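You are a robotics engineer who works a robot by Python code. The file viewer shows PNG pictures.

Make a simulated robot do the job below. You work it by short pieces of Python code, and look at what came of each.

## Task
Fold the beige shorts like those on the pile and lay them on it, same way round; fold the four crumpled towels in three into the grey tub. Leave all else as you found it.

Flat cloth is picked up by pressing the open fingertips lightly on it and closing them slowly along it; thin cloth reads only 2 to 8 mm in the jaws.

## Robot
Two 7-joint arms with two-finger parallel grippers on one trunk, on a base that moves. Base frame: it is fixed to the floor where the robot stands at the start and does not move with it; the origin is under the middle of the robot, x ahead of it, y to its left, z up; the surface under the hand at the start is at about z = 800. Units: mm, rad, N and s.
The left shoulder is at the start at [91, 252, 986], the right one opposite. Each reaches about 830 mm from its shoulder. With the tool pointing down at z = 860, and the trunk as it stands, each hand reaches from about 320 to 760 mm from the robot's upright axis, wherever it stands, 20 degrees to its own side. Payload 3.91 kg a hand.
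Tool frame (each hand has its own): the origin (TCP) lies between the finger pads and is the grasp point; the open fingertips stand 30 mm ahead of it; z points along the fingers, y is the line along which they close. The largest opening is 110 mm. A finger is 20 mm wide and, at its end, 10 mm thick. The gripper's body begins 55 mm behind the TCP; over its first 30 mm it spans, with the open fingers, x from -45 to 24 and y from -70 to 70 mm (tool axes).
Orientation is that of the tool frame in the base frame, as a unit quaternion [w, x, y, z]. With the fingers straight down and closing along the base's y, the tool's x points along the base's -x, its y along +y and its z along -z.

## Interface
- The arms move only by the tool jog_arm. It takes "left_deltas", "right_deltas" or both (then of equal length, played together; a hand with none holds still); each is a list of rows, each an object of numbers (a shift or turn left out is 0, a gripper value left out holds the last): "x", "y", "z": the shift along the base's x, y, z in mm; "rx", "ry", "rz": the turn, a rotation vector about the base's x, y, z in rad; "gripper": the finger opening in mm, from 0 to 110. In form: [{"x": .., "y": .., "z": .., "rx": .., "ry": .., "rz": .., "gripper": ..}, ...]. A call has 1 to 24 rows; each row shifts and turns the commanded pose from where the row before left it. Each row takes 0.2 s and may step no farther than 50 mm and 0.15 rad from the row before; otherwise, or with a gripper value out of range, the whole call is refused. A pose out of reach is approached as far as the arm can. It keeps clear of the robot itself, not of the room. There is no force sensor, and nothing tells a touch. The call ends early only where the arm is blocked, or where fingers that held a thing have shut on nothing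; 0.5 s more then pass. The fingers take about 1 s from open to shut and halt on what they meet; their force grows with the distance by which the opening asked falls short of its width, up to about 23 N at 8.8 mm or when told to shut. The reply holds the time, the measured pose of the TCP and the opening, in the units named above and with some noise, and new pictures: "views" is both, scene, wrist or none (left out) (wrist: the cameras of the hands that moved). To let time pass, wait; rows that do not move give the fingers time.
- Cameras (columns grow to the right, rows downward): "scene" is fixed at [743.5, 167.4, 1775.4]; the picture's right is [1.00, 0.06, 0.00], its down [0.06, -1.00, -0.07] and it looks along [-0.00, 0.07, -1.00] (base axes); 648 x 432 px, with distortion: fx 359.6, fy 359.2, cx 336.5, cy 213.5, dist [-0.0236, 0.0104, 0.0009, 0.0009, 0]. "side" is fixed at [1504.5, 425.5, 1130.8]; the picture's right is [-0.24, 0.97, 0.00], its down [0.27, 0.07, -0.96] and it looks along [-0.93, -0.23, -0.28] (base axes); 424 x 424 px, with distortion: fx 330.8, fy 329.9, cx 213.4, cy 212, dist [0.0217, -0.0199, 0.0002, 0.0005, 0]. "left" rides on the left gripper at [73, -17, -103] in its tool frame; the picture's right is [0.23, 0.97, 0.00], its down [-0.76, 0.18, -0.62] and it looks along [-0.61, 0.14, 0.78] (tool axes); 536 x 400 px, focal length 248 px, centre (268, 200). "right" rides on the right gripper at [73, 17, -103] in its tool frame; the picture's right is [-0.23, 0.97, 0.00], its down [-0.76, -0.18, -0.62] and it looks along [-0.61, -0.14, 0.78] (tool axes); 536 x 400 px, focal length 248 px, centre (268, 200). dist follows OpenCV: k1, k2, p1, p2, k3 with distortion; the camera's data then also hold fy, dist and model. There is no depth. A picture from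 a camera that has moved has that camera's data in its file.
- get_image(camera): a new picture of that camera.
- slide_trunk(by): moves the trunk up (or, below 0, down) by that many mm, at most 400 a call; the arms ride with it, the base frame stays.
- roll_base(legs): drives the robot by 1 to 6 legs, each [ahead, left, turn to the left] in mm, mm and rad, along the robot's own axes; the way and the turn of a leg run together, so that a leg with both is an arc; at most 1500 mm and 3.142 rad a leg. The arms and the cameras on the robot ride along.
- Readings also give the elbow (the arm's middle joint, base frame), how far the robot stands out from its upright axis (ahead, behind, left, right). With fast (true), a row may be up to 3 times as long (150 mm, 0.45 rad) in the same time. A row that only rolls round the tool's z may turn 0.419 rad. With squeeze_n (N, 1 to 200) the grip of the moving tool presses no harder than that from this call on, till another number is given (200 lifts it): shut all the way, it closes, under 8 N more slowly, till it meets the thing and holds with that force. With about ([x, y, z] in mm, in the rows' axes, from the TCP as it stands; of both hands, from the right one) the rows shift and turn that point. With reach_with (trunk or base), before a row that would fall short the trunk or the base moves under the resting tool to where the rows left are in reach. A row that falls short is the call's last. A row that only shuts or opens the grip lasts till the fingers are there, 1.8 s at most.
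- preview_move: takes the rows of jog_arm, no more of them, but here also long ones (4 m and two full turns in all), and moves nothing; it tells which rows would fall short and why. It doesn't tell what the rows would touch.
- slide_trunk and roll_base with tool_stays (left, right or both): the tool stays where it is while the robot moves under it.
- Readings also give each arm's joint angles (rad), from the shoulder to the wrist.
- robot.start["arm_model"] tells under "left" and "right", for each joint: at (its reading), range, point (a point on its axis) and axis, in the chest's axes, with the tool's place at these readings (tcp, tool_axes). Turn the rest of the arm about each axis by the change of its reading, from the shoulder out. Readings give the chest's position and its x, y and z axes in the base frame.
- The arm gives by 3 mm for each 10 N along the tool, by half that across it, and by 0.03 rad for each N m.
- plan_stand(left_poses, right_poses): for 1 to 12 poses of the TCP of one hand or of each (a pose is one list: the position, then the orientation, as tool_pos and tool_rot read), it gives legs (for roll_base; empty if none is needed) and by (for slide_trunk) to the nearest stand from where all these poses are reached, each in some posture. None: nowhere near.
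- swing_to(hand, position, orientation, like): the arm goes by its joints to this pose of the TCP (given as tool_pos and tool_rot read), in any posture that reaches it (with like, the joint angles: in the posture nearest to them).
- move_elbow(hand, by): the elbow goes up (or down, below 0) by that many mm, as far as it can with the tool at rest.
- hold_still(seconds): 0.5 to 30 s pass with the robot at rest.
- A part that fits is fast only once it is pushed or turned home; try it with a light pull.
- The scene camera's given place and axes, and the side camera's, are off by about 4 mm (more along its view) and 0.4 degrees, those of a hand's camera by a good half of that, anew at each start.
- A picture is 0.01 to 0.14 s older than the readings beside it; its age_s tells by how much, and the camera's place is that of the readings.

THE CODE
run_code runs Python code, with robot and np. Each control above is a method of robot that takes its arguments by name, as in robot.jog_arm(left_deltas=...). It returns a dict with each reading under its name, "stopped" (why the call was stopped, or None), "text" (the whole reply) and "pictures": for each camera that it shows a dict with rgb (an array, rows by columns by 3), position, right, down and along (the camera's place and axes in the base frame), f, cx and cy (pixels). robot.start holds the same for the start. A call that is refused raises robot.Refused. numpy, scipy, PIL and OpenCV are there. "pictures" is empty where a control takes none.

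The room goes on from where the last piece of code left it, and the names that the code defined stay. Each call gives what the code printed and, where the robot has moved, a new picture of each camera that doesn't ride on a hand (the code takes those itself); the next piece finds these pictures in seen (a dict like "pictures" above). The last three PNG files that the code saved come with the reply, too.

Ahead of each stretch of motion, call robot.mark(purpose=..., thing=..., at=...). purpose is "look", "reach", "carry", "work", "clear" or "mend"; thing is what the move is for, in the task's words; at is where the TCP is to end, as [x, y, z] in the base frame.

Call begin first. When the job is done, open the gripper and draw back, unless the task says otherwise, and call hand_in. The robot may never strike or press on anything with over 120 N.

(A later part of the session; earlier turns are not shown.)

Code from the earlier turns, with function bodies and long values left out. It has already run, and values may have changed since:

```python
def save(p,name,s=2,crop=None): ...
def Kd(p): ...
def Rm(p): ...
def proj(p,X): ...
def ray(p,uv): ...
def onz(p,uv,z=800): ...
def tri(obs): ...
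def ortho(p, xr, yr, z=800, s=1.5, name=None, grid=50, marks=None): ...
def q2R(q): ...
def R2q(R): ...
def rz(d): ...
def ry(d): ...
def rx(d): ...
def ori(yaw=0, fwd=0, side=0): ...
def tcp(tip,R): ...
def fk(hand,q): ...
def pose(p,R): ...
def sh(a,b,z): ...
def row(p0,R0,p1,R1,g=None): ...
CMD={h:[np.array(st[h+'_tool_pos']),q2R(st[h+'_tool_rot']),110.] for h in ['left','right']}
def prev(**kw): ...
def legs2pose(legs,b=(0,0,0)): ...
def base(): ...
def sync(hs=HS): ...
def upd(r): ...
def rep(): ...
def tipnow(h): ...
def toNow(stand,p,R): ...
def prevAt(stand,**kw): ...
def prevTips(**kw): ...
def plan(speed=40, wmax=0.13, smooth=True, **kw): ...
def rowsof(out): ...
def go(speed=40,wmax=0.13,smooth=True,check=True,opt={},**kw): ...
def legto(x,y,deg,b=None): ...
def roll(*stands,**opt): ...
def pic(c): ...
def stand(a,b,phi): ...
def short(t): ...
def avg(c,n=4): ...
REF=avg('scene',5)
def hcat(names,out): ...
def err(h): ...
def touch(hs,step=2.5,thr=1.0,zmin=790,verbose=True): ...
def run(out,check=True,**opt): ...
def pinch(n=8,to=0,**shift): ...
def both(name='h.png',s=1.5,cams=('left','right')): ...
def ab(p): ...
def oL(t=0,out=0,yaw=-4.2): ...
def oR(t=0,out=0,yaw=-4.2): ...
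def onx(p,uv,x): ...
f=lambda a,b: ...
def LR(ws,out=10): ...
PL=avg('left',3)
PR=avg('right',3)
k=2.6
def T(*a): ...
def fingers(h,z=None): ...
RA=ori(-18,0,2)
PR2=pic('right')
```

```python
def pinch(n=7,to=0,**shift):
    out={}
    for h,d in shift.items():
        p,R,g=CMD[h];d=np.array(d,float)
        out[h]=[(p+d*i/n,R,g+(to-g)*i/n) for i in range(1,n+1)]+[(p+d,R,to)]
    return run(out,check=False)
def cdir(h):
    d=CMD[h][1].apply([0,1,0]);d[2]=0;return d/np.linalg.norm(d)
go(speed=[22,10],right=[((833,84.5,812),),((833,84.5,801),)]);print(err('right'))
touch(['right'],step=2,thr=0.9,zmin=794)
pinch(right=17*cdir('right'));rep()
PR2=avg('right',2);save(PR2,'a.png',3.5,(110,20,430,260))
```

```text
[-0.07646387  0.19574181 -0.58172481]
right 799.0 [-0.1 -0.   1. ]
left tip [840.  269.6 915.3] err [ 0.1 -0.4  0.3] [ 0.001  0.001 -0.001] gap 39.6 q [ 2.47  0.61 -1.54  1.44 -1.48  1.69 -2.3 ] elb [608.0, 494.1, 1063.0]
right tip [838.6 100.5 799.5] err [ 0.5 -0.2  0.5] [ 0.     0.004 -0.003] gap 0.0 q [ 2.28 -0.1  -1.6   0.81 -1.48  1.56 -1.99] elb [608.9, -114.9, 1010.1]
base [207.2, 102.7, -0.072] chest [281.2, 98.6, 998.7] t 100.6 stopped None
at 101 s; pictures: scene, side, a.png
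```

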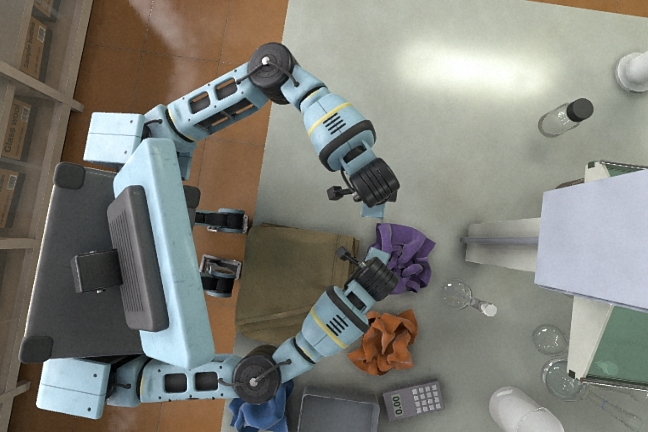

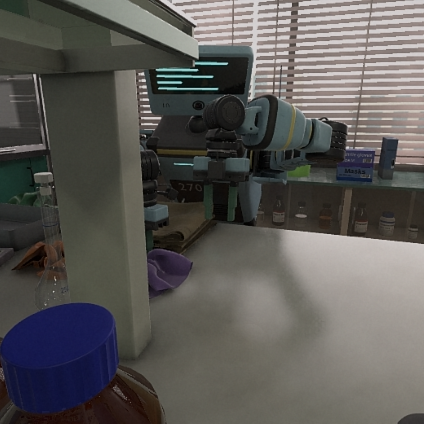

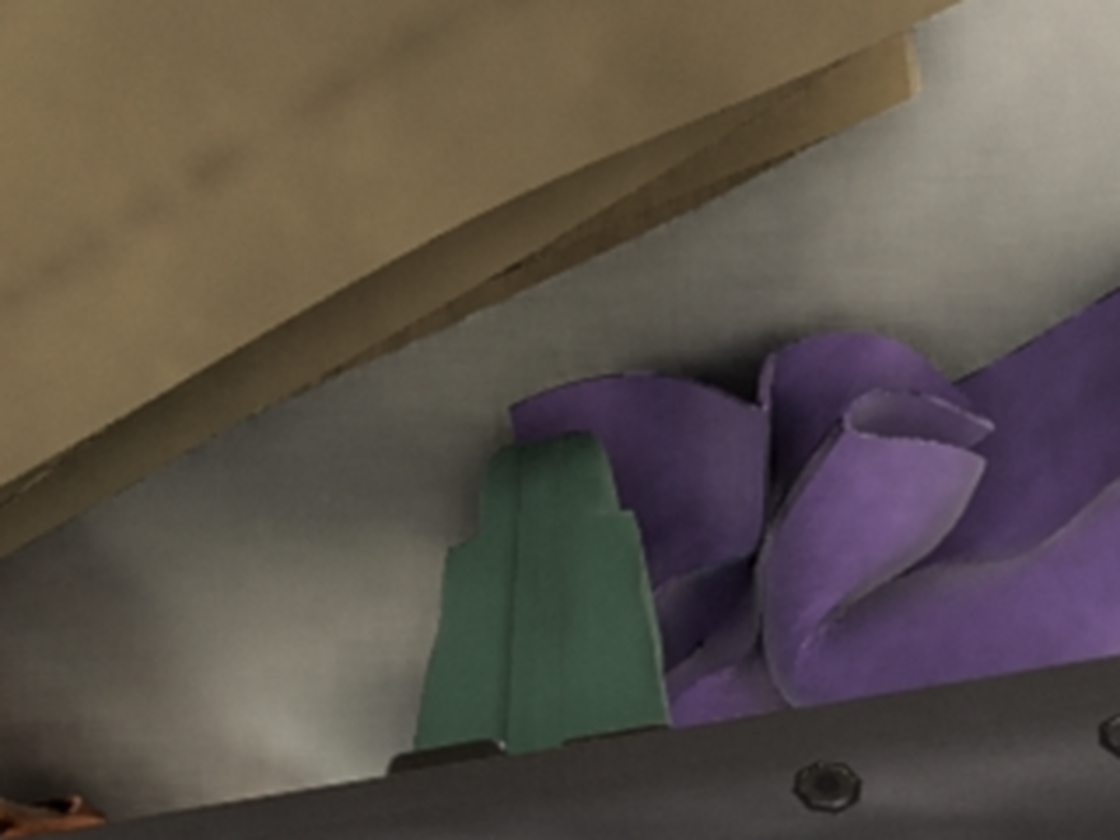

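```python
robot.mark(purpose='mend',thing='purple towel: near right corner',at=[842,118,830])
d=cdir('right');t=tipnow('right');RA=ori(-18,0,0)
go(speed=10,smooth=False,right=[(t+[0,0,12],RA,0),(t+[0,0,14]+21*d,RA,36)])
PR2=avg('right',2);ortho(PR2,(790,900),(60,200),801,6,'o.png',grid=10,marks=fingers('right'));save(PR2,'a.png',3.5,(110,20,430,260));rep()
```

```text
Traceback (most recent call last):
  File "code45", line 4, in <module>
    go(speed=10,smooth=False,right=[(t+[0,0,12],RA,0),(t+[0,0,14]+21*d,RA,36)])
    ~~^^^^^^^^^^^^^^^^^^^^^^^^^^^^^^^^^^^^^^^^^^^^^^^^^^^^^^^^^^^^^^^^^^^^^^^^^
  File "code7", line 79, in go
    return run(plan(speed,wmax,smooth,**kw),check,**opt)
  File "code14", line 10, in run
    if 'every row is in reach' not in t: raise RuntimeError('PREVIEW rows %d-%d of %d: '%(a,b,N)+t)
                                         ^^^^^^^^^^^^^^^^^^^^^^^^^^^^^^^^^^^^^^^^^^^^^^^^^^^^^^^^^^
RuntimeError: PREVIEW rows 0-4 of 4: right hand would fall short: row 4 (row 4: the arm would meet the robot's body; short by 5.0 mm and 0.0 rad; no clear posture reaches the last pose from here; it does with the base 100.0 mm ahead and 0.0 to the left; it does with the tool turned by [0.244, -0.087, 0.0] rad about the base axes; with reach_with the robot looks for a place from which the rows are in reach)
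at 101 s; pictures: scene, side
```

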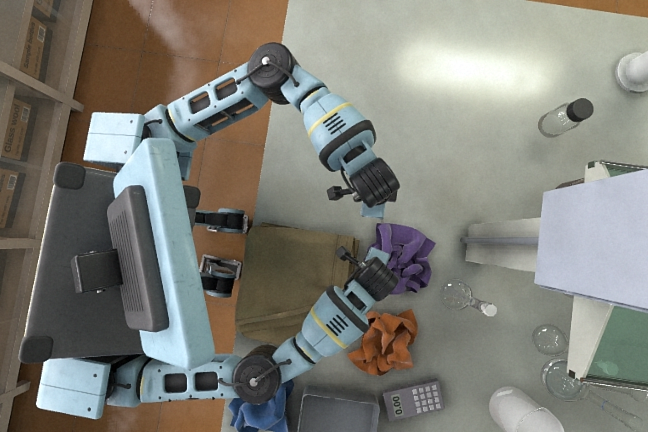

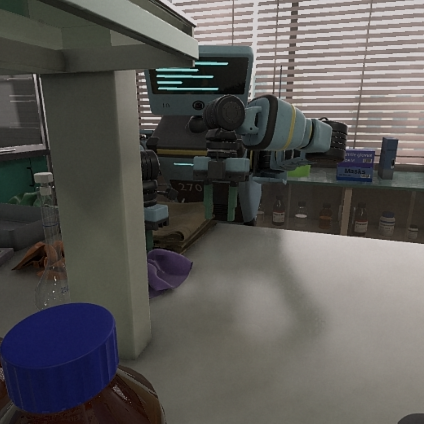

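```python
RA=ori(-18,12,0)
go(speed=10,smooth=False,right=[(t+[0,0,12],ori(-18,6,0),0),(t+[1,0,16]+21*d,RA,36)])
PR2=avg('right',2);ortho(PR2,(790,900),(60,200),801,6,'o.png',grid=10,marks=fingers('right'));save(PR2,'a.png',3.5,(110,20,430,260));rep()
```

```text
left tip [840.1 269.5 915.3] err [ 0.2 -0.5  0.3] [ 0.001  0.001 -0.001] gap 39.6 q [ 2.47  0.61 -1.54  1.44 -1.48  1.69 -2.3 ] elb [608.0, 494.1, 1063.0]
right tip [846.2 120.7 815.2] err [0.5 0.  0.3] [ 0.001  0.002 -0.001] gap 36.0 q [ 2.34 -0.14 -1.66  0.92 -1.6   1.51 -1.84] elb [606.0, -102.8, 1028.0]
base [207.2, 102.7, -0.072] chest [281.2, 98.5, 998.7] t 101.9 stopped None
at 102 s; pictures: scene, side, o.png, a.png
```

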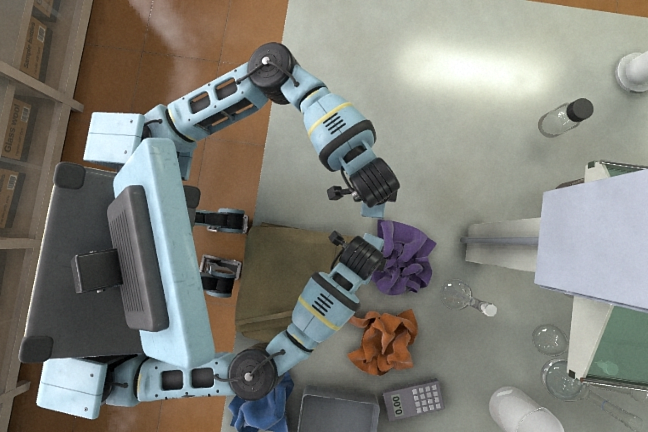

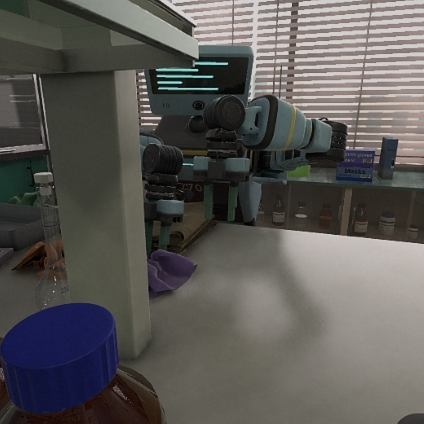

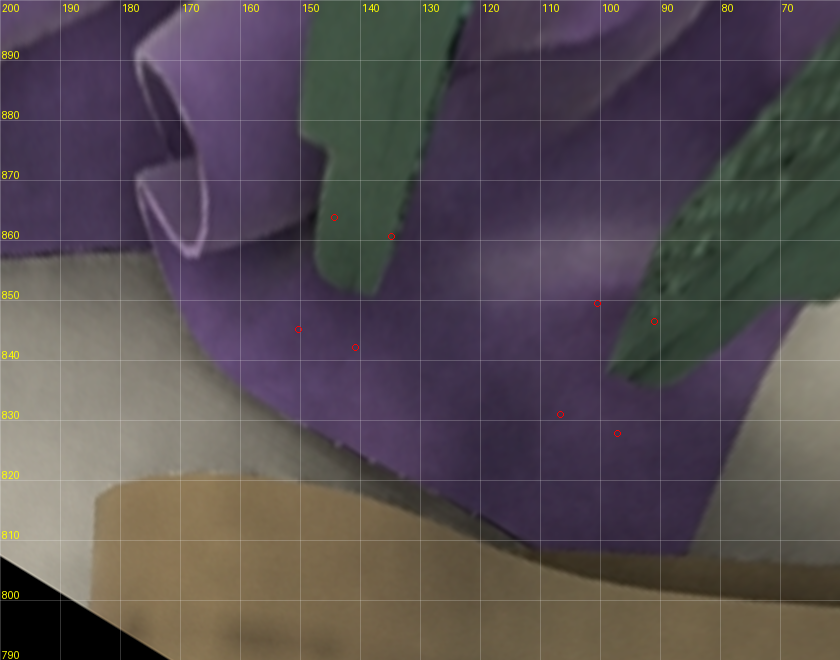

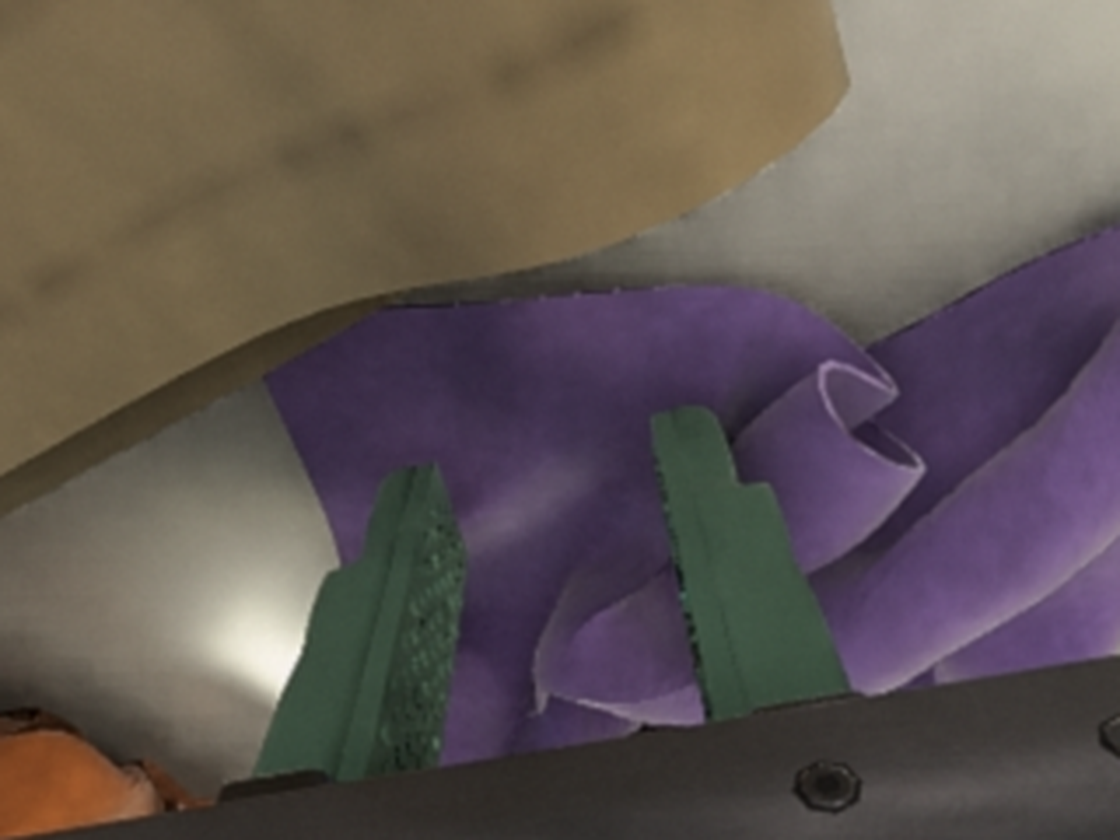

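```python
RA=ori(-23,5,0)
go(speed=[15,8],right=[((834,101,812),RA,38),((834,101,800.5),)]);print(err('right'))
touch(['right'],step=1.5,thr=1.6,zmin=794)
pinch(right=8*cdir('right'));rep()
PR2=avg('right',2);save(PR2,'a.png',3.5,(110,20,430,260))
```

```text
[ 0.00681853 -0.02163385  0.01415906]
right 799.0 [ 0.  -0.   1.1]
right 797.5 [ 0.  -0.   2.5]
left tip [839.7 269.6 915.5] err [-0.2 -0.4  0.5] [ 0.001  0.001 -0.001] gap 39.6 q [ 2.47  0.61 -1.54  1.44 -1.48  1.69 -2.3 ] elb [608.0, 494.1, 1063.0]
right tip [837.7 108.3 800.3] err [ 0.4 -0.2  2.8] [ 0.004 -0.006 -0.001] gap 2.4 q [ 2.3  -0.12 -1.64  0.88 -1.54  1.54 -1.82] elb [608.0, -111.3, 1015.0]
base [207.2, 102.7, -0.072] chest [280.8, 98.5, 998.8] t 105.8 stopped None
at 106 s; pictures: scene, side, a.png
```

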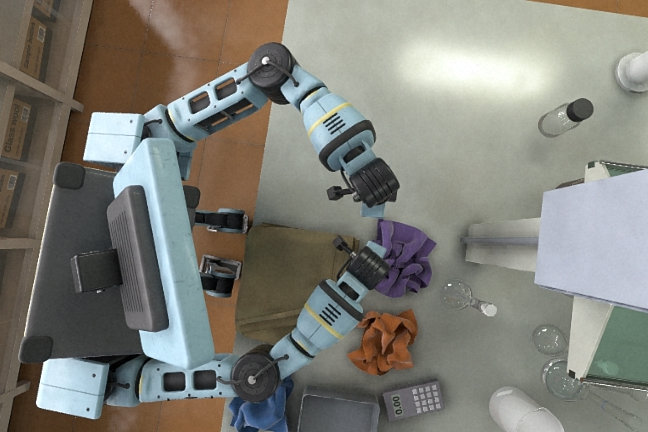

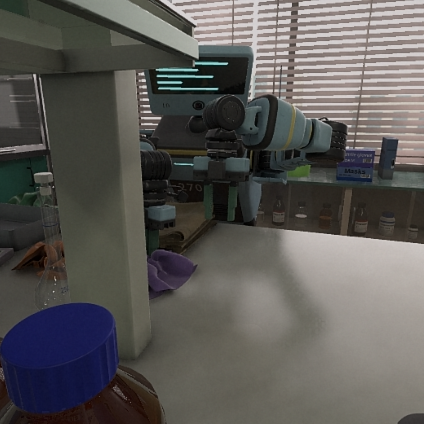

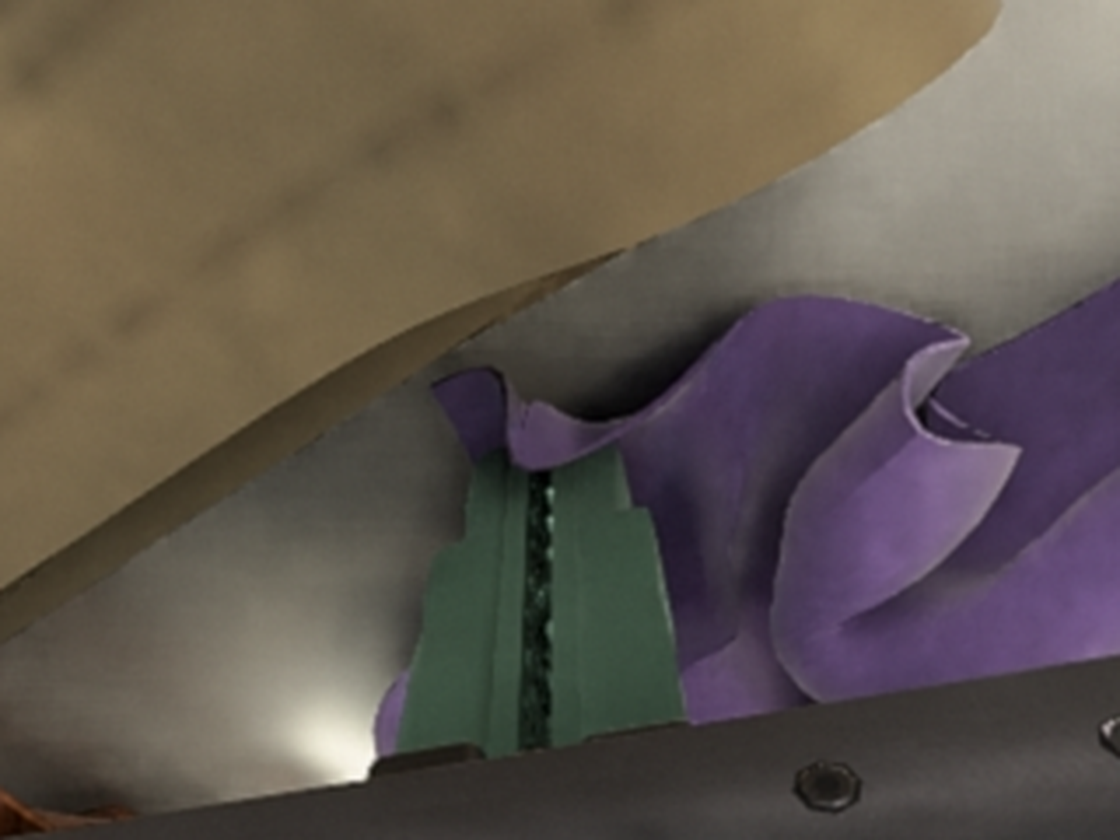

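```python
robot.mark(purpose='work',thing='purple towel: open out the near edge',at=[812,10,925])
go(speed=[15,25],right=[((835,100,835),),((812,15,895),ori(-10,8,12))],left=[((840,268,912),),((835,225,885),ori(-4.2,15,0),40)]);rep()
PL2=avg('left',2);PR2=avg('right',2);save(PL2,'a.png',2.8,(0,0,536,260));save(PR2,'b.png',2.8,(0,0,536,260))
ortho(PL2,(780,1000),(60,280),801,4,'o.png',grid=10)
```

```text
left tip [834.5 224.9 885.5] err [-0.5 -0.2  0.5] [0.001 0.001 0.003] gap 39.6 q [ 2.43  0.59 -1.55  1.6  -1.61  1.57 -2.13] elb [614.0, 486.1, 1051.0]
right tip [812.2  15.  894.9] err [ 0.2 -0.  -0.2] [ 0.003  0.001 -0.004] gap 2.0 q [ 2.39  0.35 -1.48  1.41 -1.48  1.5  -1.94] elb [588.0, -263.9, 1048.0]
base [207.2, 102.8, -0.072] chest [281.3, 98.6, 998.7] t 108.0 stopped None
at 108 s; pictures: scene, side, a.png, b.png, o.png
```

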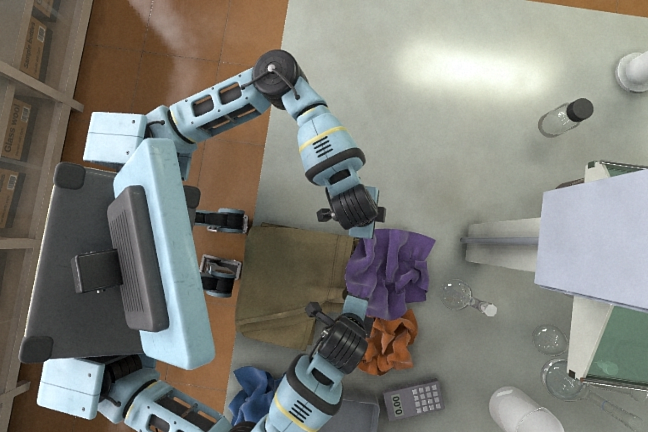

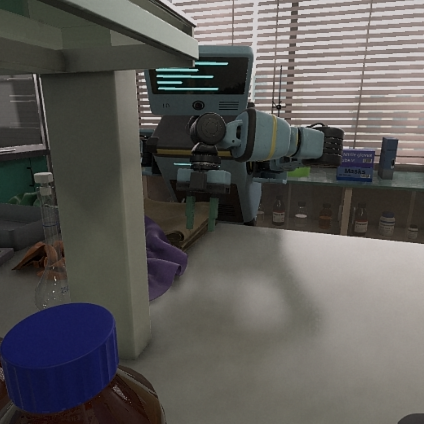

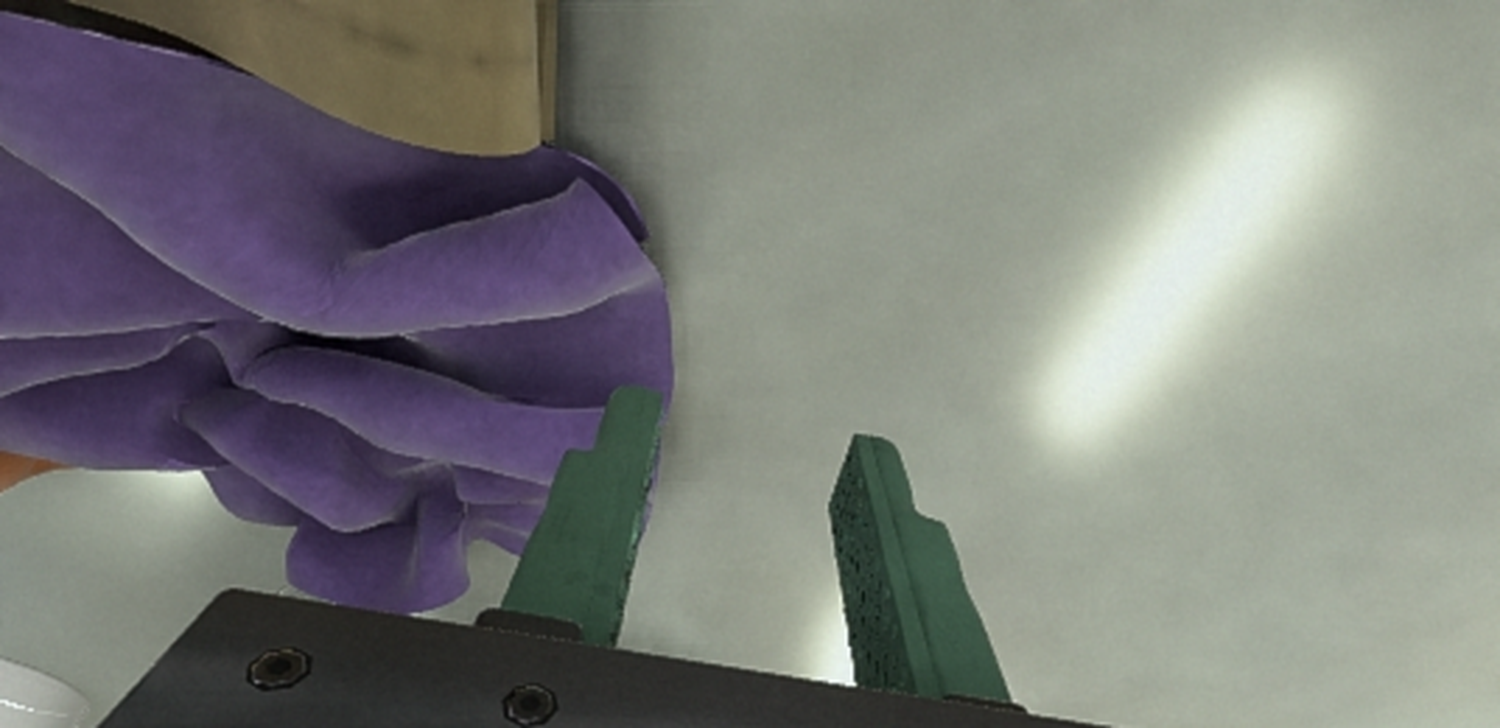

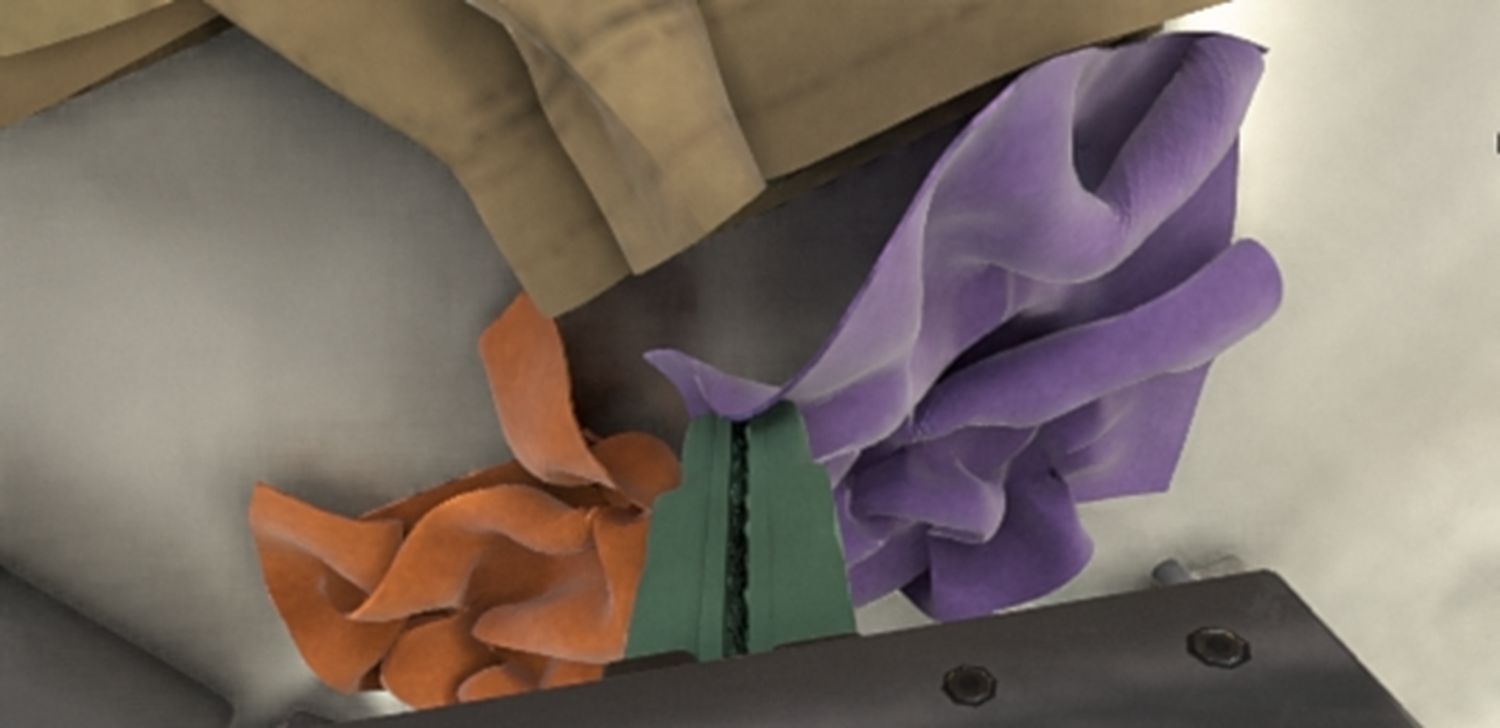

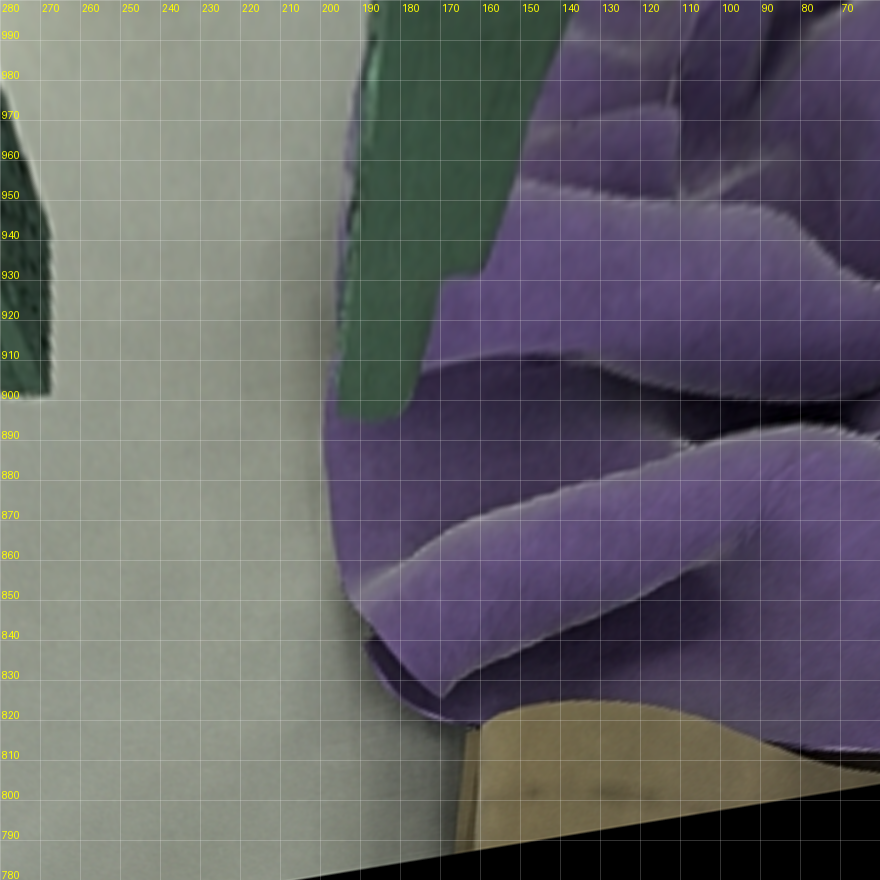

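```python
robot.mark(purpose='carry',thing='purple towel to the free bench',at=[790,470,1210])
Rw=[((840,50,990),ori(-8,15,8)),((830,60,1100),ori(-6,28,5)),((790,50,1200),ori(-4,40,0))]
Lw=[((810,290,920),ori(-4,12,0)),((770,330,950),ori(-10,10,-10)),((730,350,980),ori(-20,10,-20))]
print(prevTips(left=Lw,right=Rw))
go(speed=32,left=Lw,right=Rw);rep()
ps=both('h1.png')
```

```text
right hand would fall short: row 3 (row 3: the arm would meet the robot's body; short by 56.0 mm and 0.122 rad; the last pose is in reach with the trunk moved by 100.0 mm; with reach_with the robot looks for a place from which the rows are in reach)
Traceback (most recent call last):
  File "code49", line 6, in <module>
    go(speed=32,left=Lw,right=Rw);rep()
    ~~^^^^^^^^^^^^^^^^^^^^^^^^^^^
  File "code7", line 79, in go
    return run(plan(speed,wmax,smooth,**kw),check,**opt)
  File "code14", line 10, in run
    if 'every row is in reach' not in t: raise RuntimeError('PREVIEW rows %d-%d of %d: '%(a,b,N)+t)
                                         ^^^^^^^^^^^^^^^^^^^^^^^^^^^^^^^^^^^^^^^^^^^^^^^^^^^^^^^^^^
RuntimeError: PREVIEW rows 0-11 of 11: right hand would fall short: row 10, 11 (row 10: the arm would meet the robot's body; short by 28.0 mm and 0.052 rad; the last pose is in reach with the trunk moved by 100.0 mm; with reach_with the robot looks for a place from which the rows are in reach)
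at 108 s; pictures: scene, side
```

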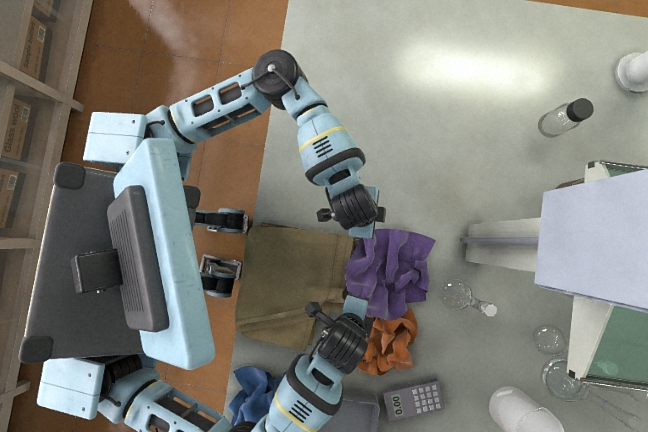

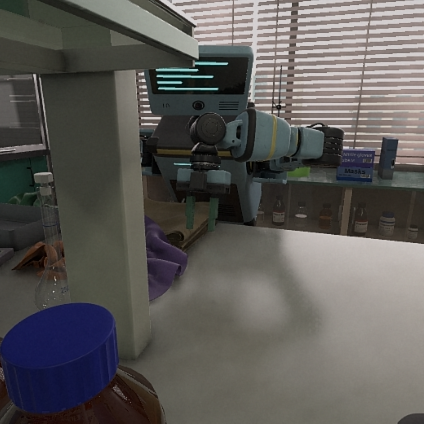

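```python
for last in [((840,50,1200),ori(0,40,25)),((840,50,1230),ori(10,45,25)),((840,50,1230),ori(25,55,0)),((840,40,1260),ori(25,62,0))]:
    Rw=[((845,50,990),ori(-4,18,15)),((845,55,1100),ori(3,32,18)),last]
    print(short(prevTips(left=Lw,right=Rw)))
```

```text
OK
OK
OK
OK
at 108 s; pictures: scene, side
```

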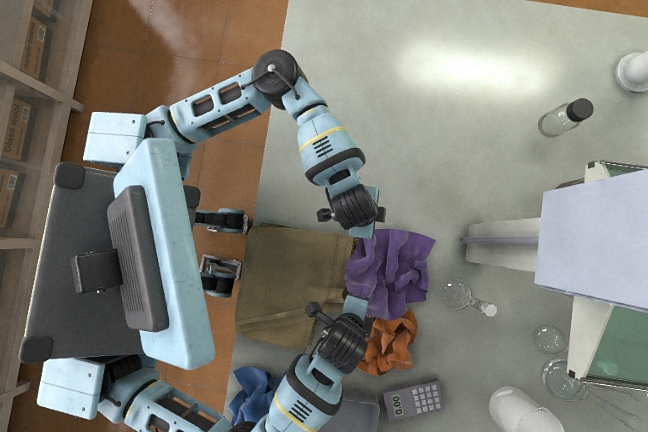

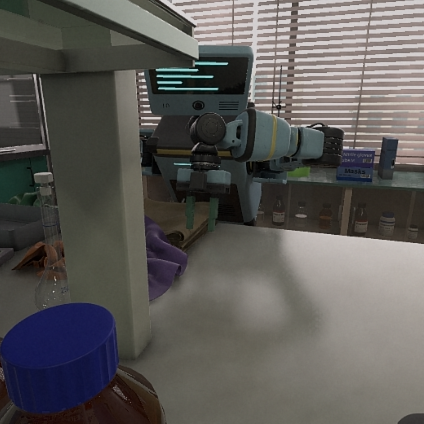

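```python
Rw=[((845,55,990),ori(-4,18,15)),((850,65,1100),ori(3,32,18)),((850,60,1215),ori(10,45,22))]
go(speed=32,left=Lw,right=Rw);rep()
ps=both('h1.png')
```

```text
left tip [730.2 350.2 980.6] err [0.  0.2 0.6] [-0.    -0.004  0.004] gap 39.6 q [ 2.48  1.08 -1.32  1.75 -1.11  1.7  -2.57] elb [512.0, 613.8, 1043.9]
right tip [ 850.5   60.2 1215.3] err [0.4 0.1 0.1] [ 0.006 -0.005  0.   ] gap 2.0 q [ 2.78  0.21 -1.25  1.07 -1.56  1.39 -2.24] elb [548.9, -215.0, 1172.9]
base [207.2, 102.7, -0.072] chest [281.2, 98.5, 998.5] t 110.9 stopped None
at 111 s; pictures: scene, side, h1.png
```

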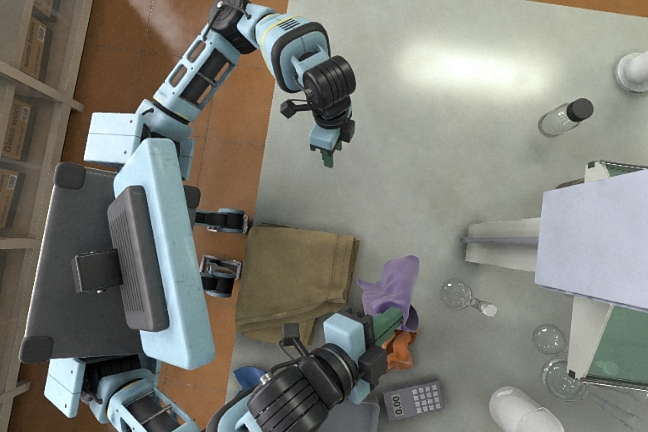

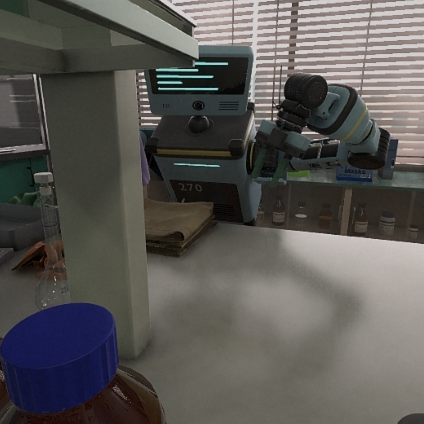

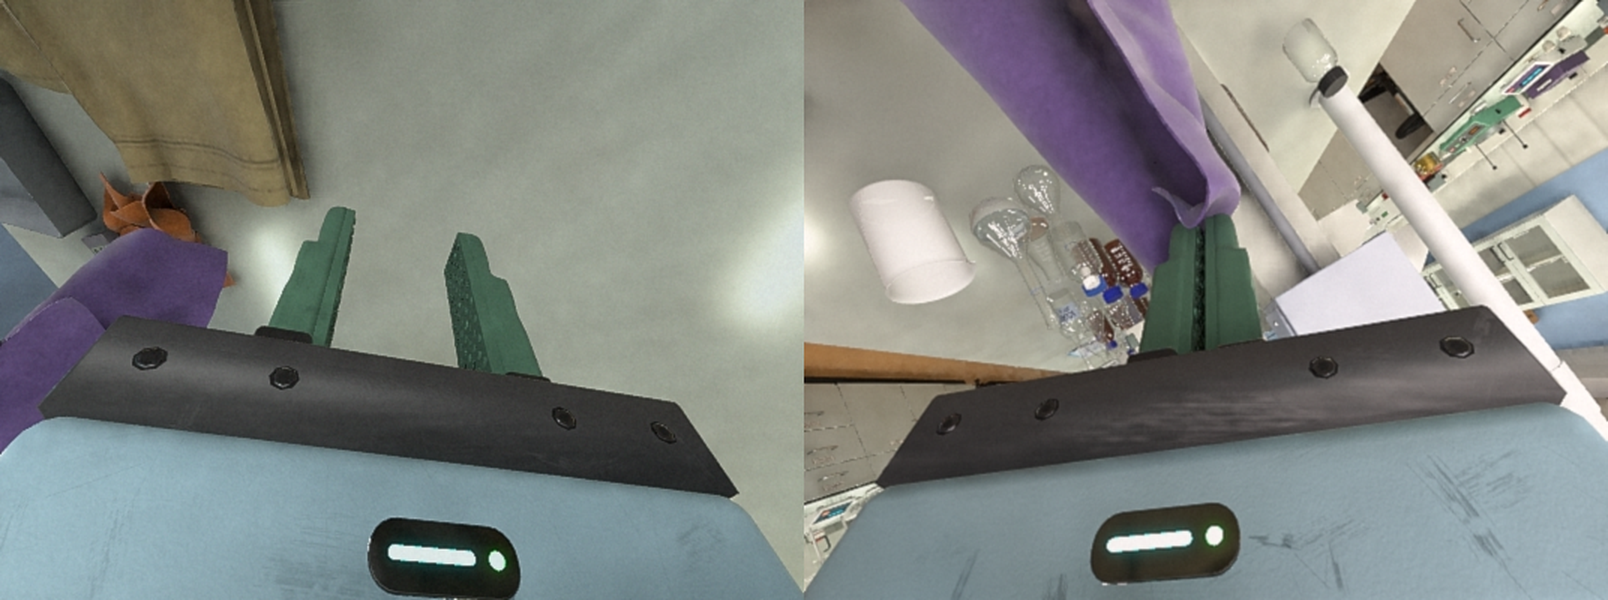

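```python
WS=(210,545,-4.2)
roll(WS);rep()
sc=avg('scene',2);sd=avg('side',3);pl=avg('left',2);pr=avg('right',2)
save(sc,'a.png',4,(250,20,480,220));save(sd,'b.png',4,(230,40,424,330));save(pl,'c.png',2.4,(0,0,400,330))
```

```text
left tip [732.8 787.3 980.5] err [0. 0. 0.] [0. 0. 0.] gap 39.6 q [ 2.48  1.08 -1.32  1.76 -1.11  1.7  -2.57] elb [515.0, 1050.8, 1044.0]
right tip [ 853.5  497.6 1215.3] err [0. 0. 0.] [0. 0. 0.] gap 2.0 q [ 2.78  0.21 -1.25  1.07 -1.56  1.39 -2.24] elb [552.0, 223.0, 1173.2]
base [209.7, 540.2, -0.076] chest [284.1, 535.8, 998.7] t 118.6 stopped None
at 119 s; pictures: scene, side, a.png, b.png, c.png
```

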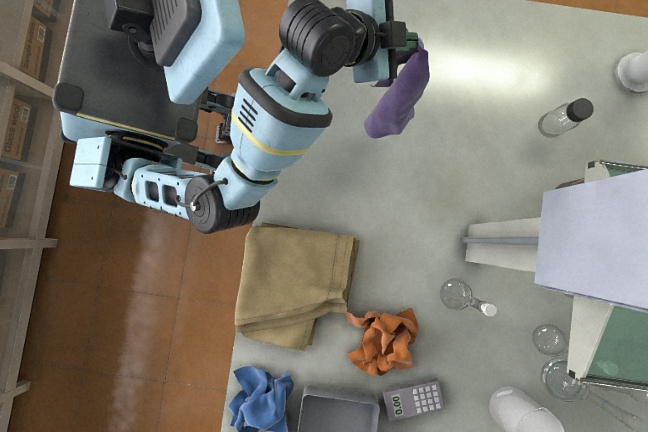

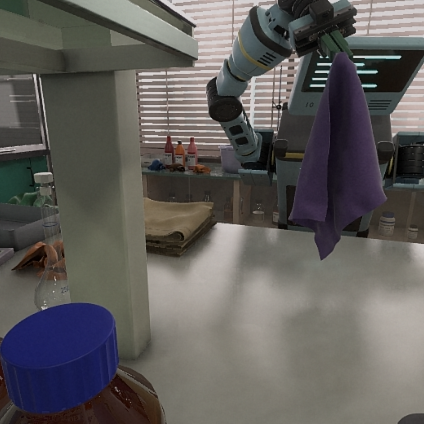

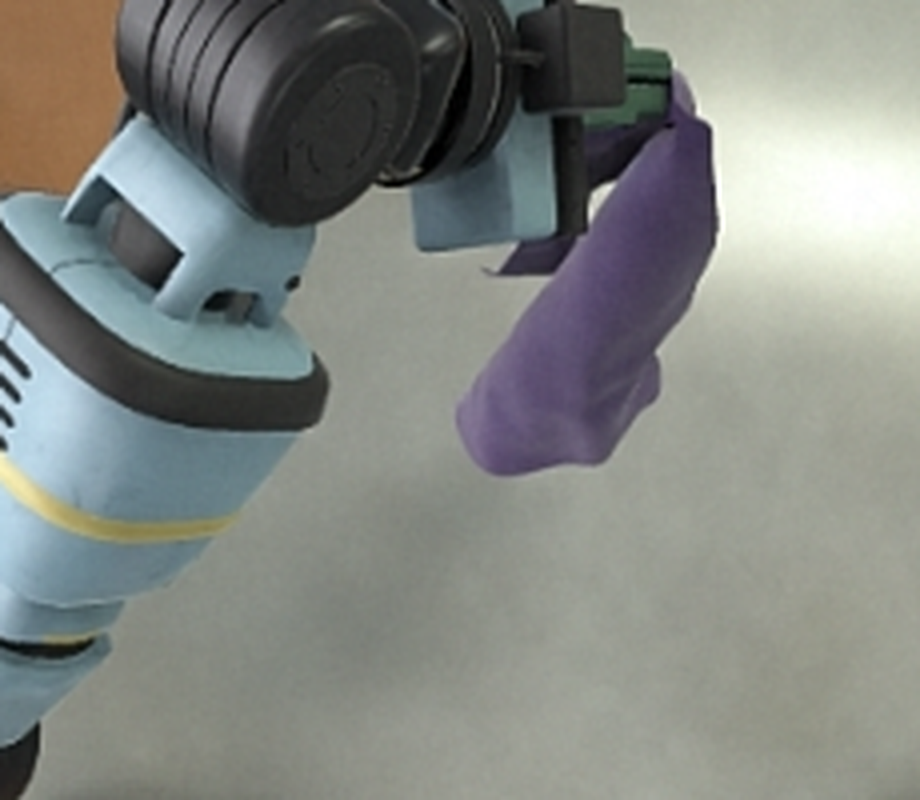

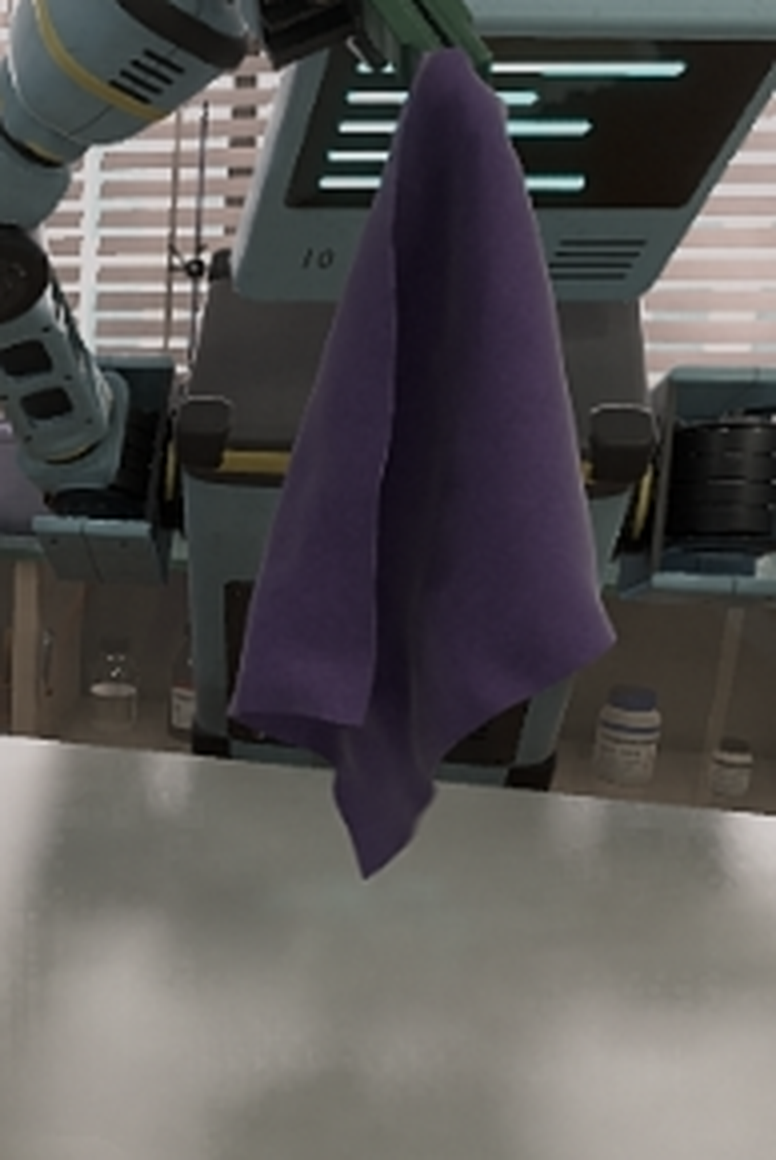

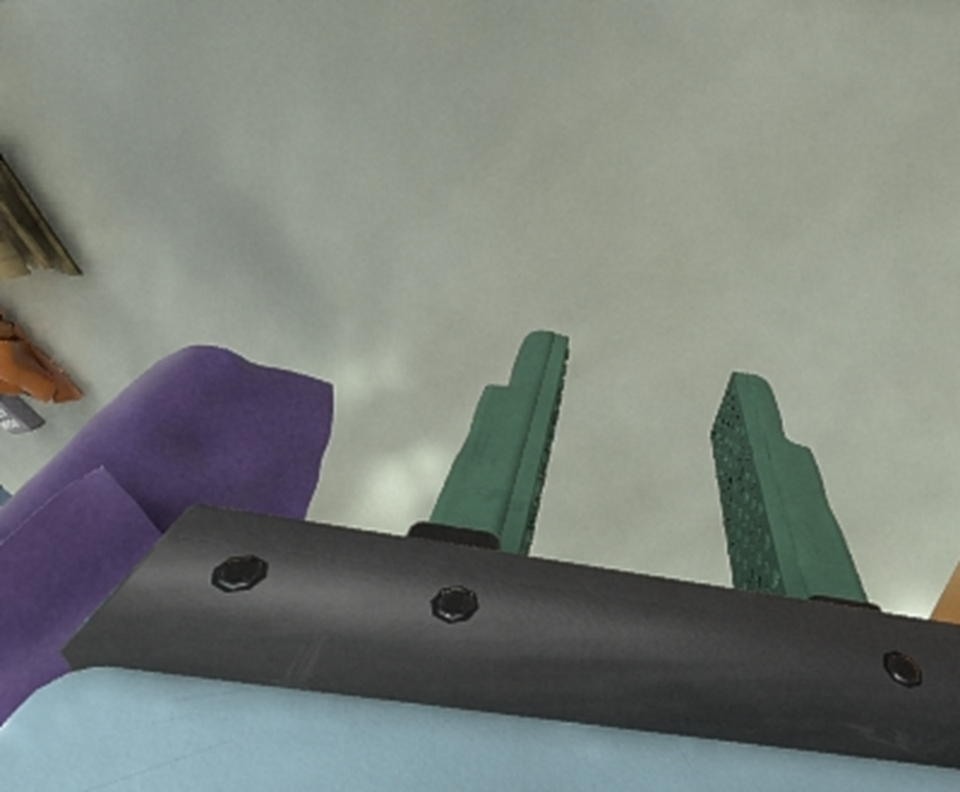

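```python
def T2(*a):
    X,e=tri([(p,np.array(o,float)+np.array(uv,float)/s) for p,uv,s,o in a]);return np.round(X,1),[tuple(x) for x in np.array(e).tolist()]
print('B',T2((sc,(483,270),4,(250,20)),(pl,(103,467),2.4,(0,0))))
print('C',T2((sd,(366,880),4,(230,40)),(pl,(332,384),2.4,(0,0))))
print(onx(sd,[(230+363/4,40+725/4),(230+615/4,40+640/4),(230+232/4,40+715/4)],880))
save(pr,'a.png',2.4);save(pl,'b.png',7,(0,130,130,320))
print(pl['position'],pr['position'])
```

```text
B (array([803. , 508.3, 998. ]), [(2.3, -0.9), (-3.0, -4.2)])
C (array([856.5, 488.1, 854.1]), [(-0.4, -0.4), (0.7, 0.0)])
[[880. 479. 942.]
 [880. 580. 989.]
 [880. 419. 942.]]
[ 651.4  841.5 1097.4] [ 709.4  471.4 1259.5]
at 119 s; pictures: a.png, b.png
```

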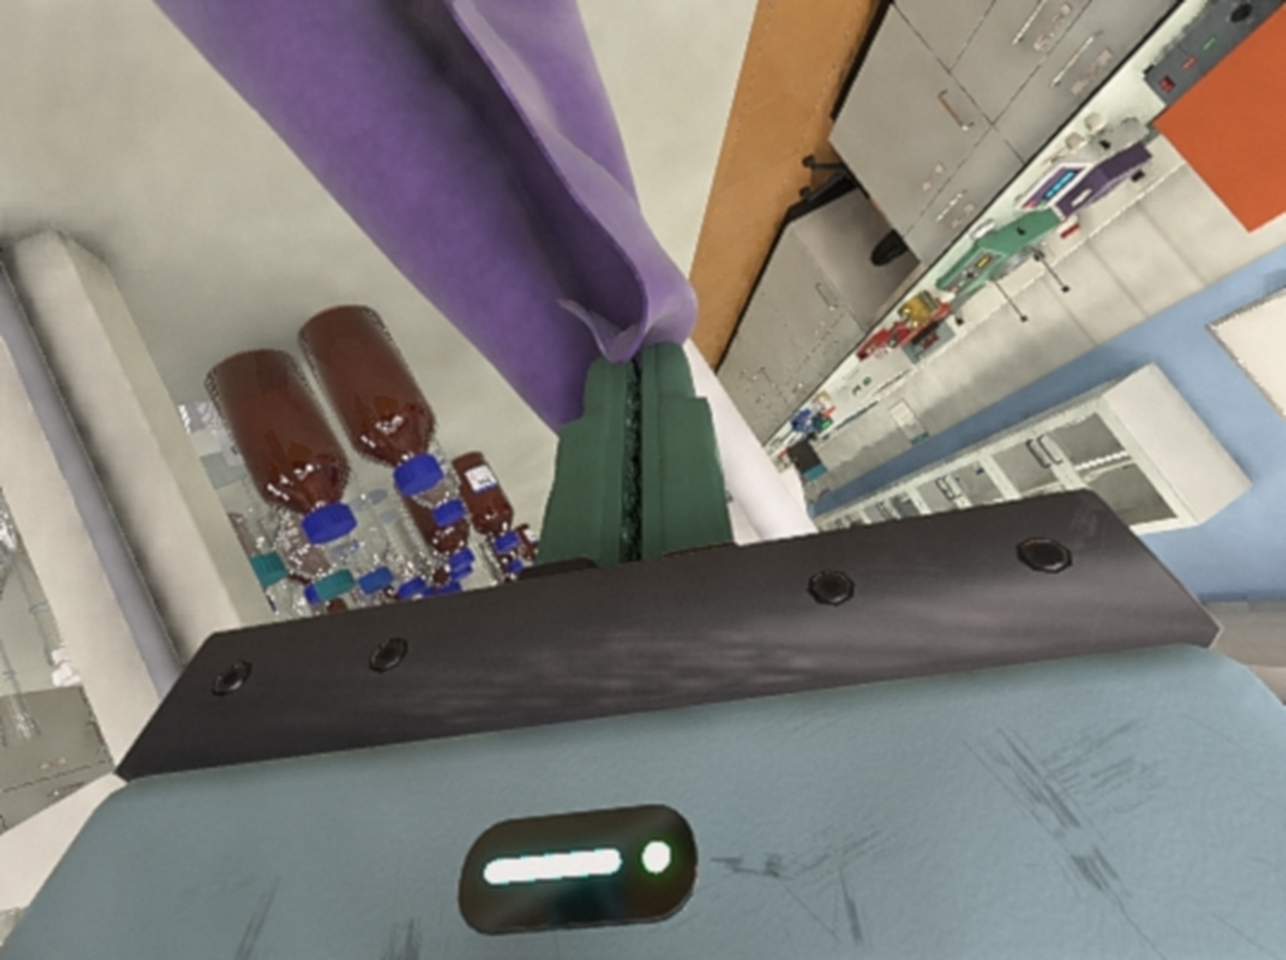

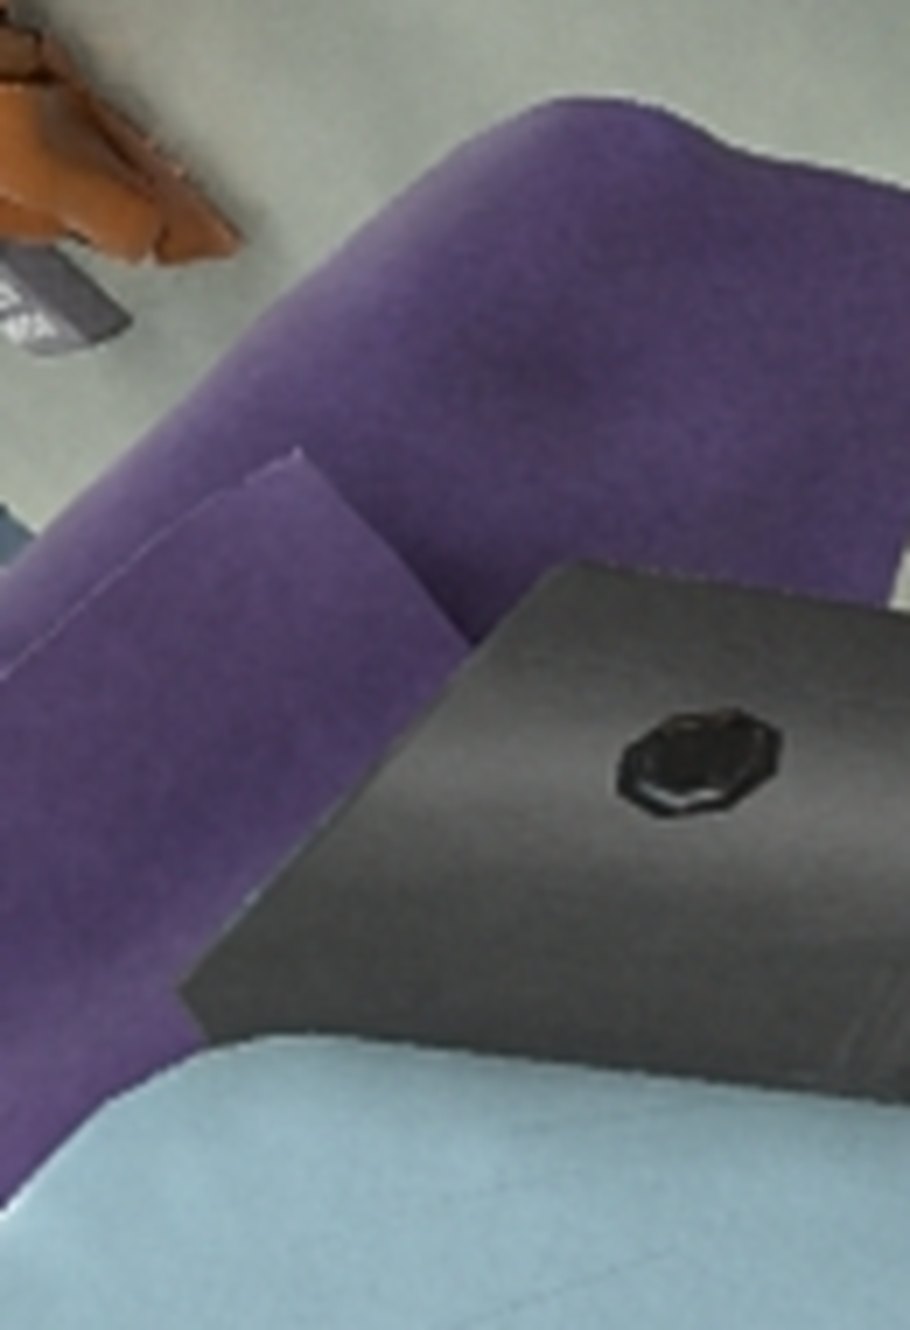

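```python
for yaw,t_ in [(0,90),(-15,85),(-10,75),(-20,70),(0,65)]:
    Rg=ori(yaw,t_,0);z=Rg.apply([0,0,1]);g=np.array([826,508,1012.])
    print(yaw,t_,short(prevTips(left=[((735,650,1000),ori(yaw,t_/2+10,-10)),(g-75*z,Rg),(g,Rg)])))
```

```text
0 90 OK
-15 85 OK
-10 75 OK
-20 70 OK
0 65 OK
at 122 s; pictures: scene, side
```

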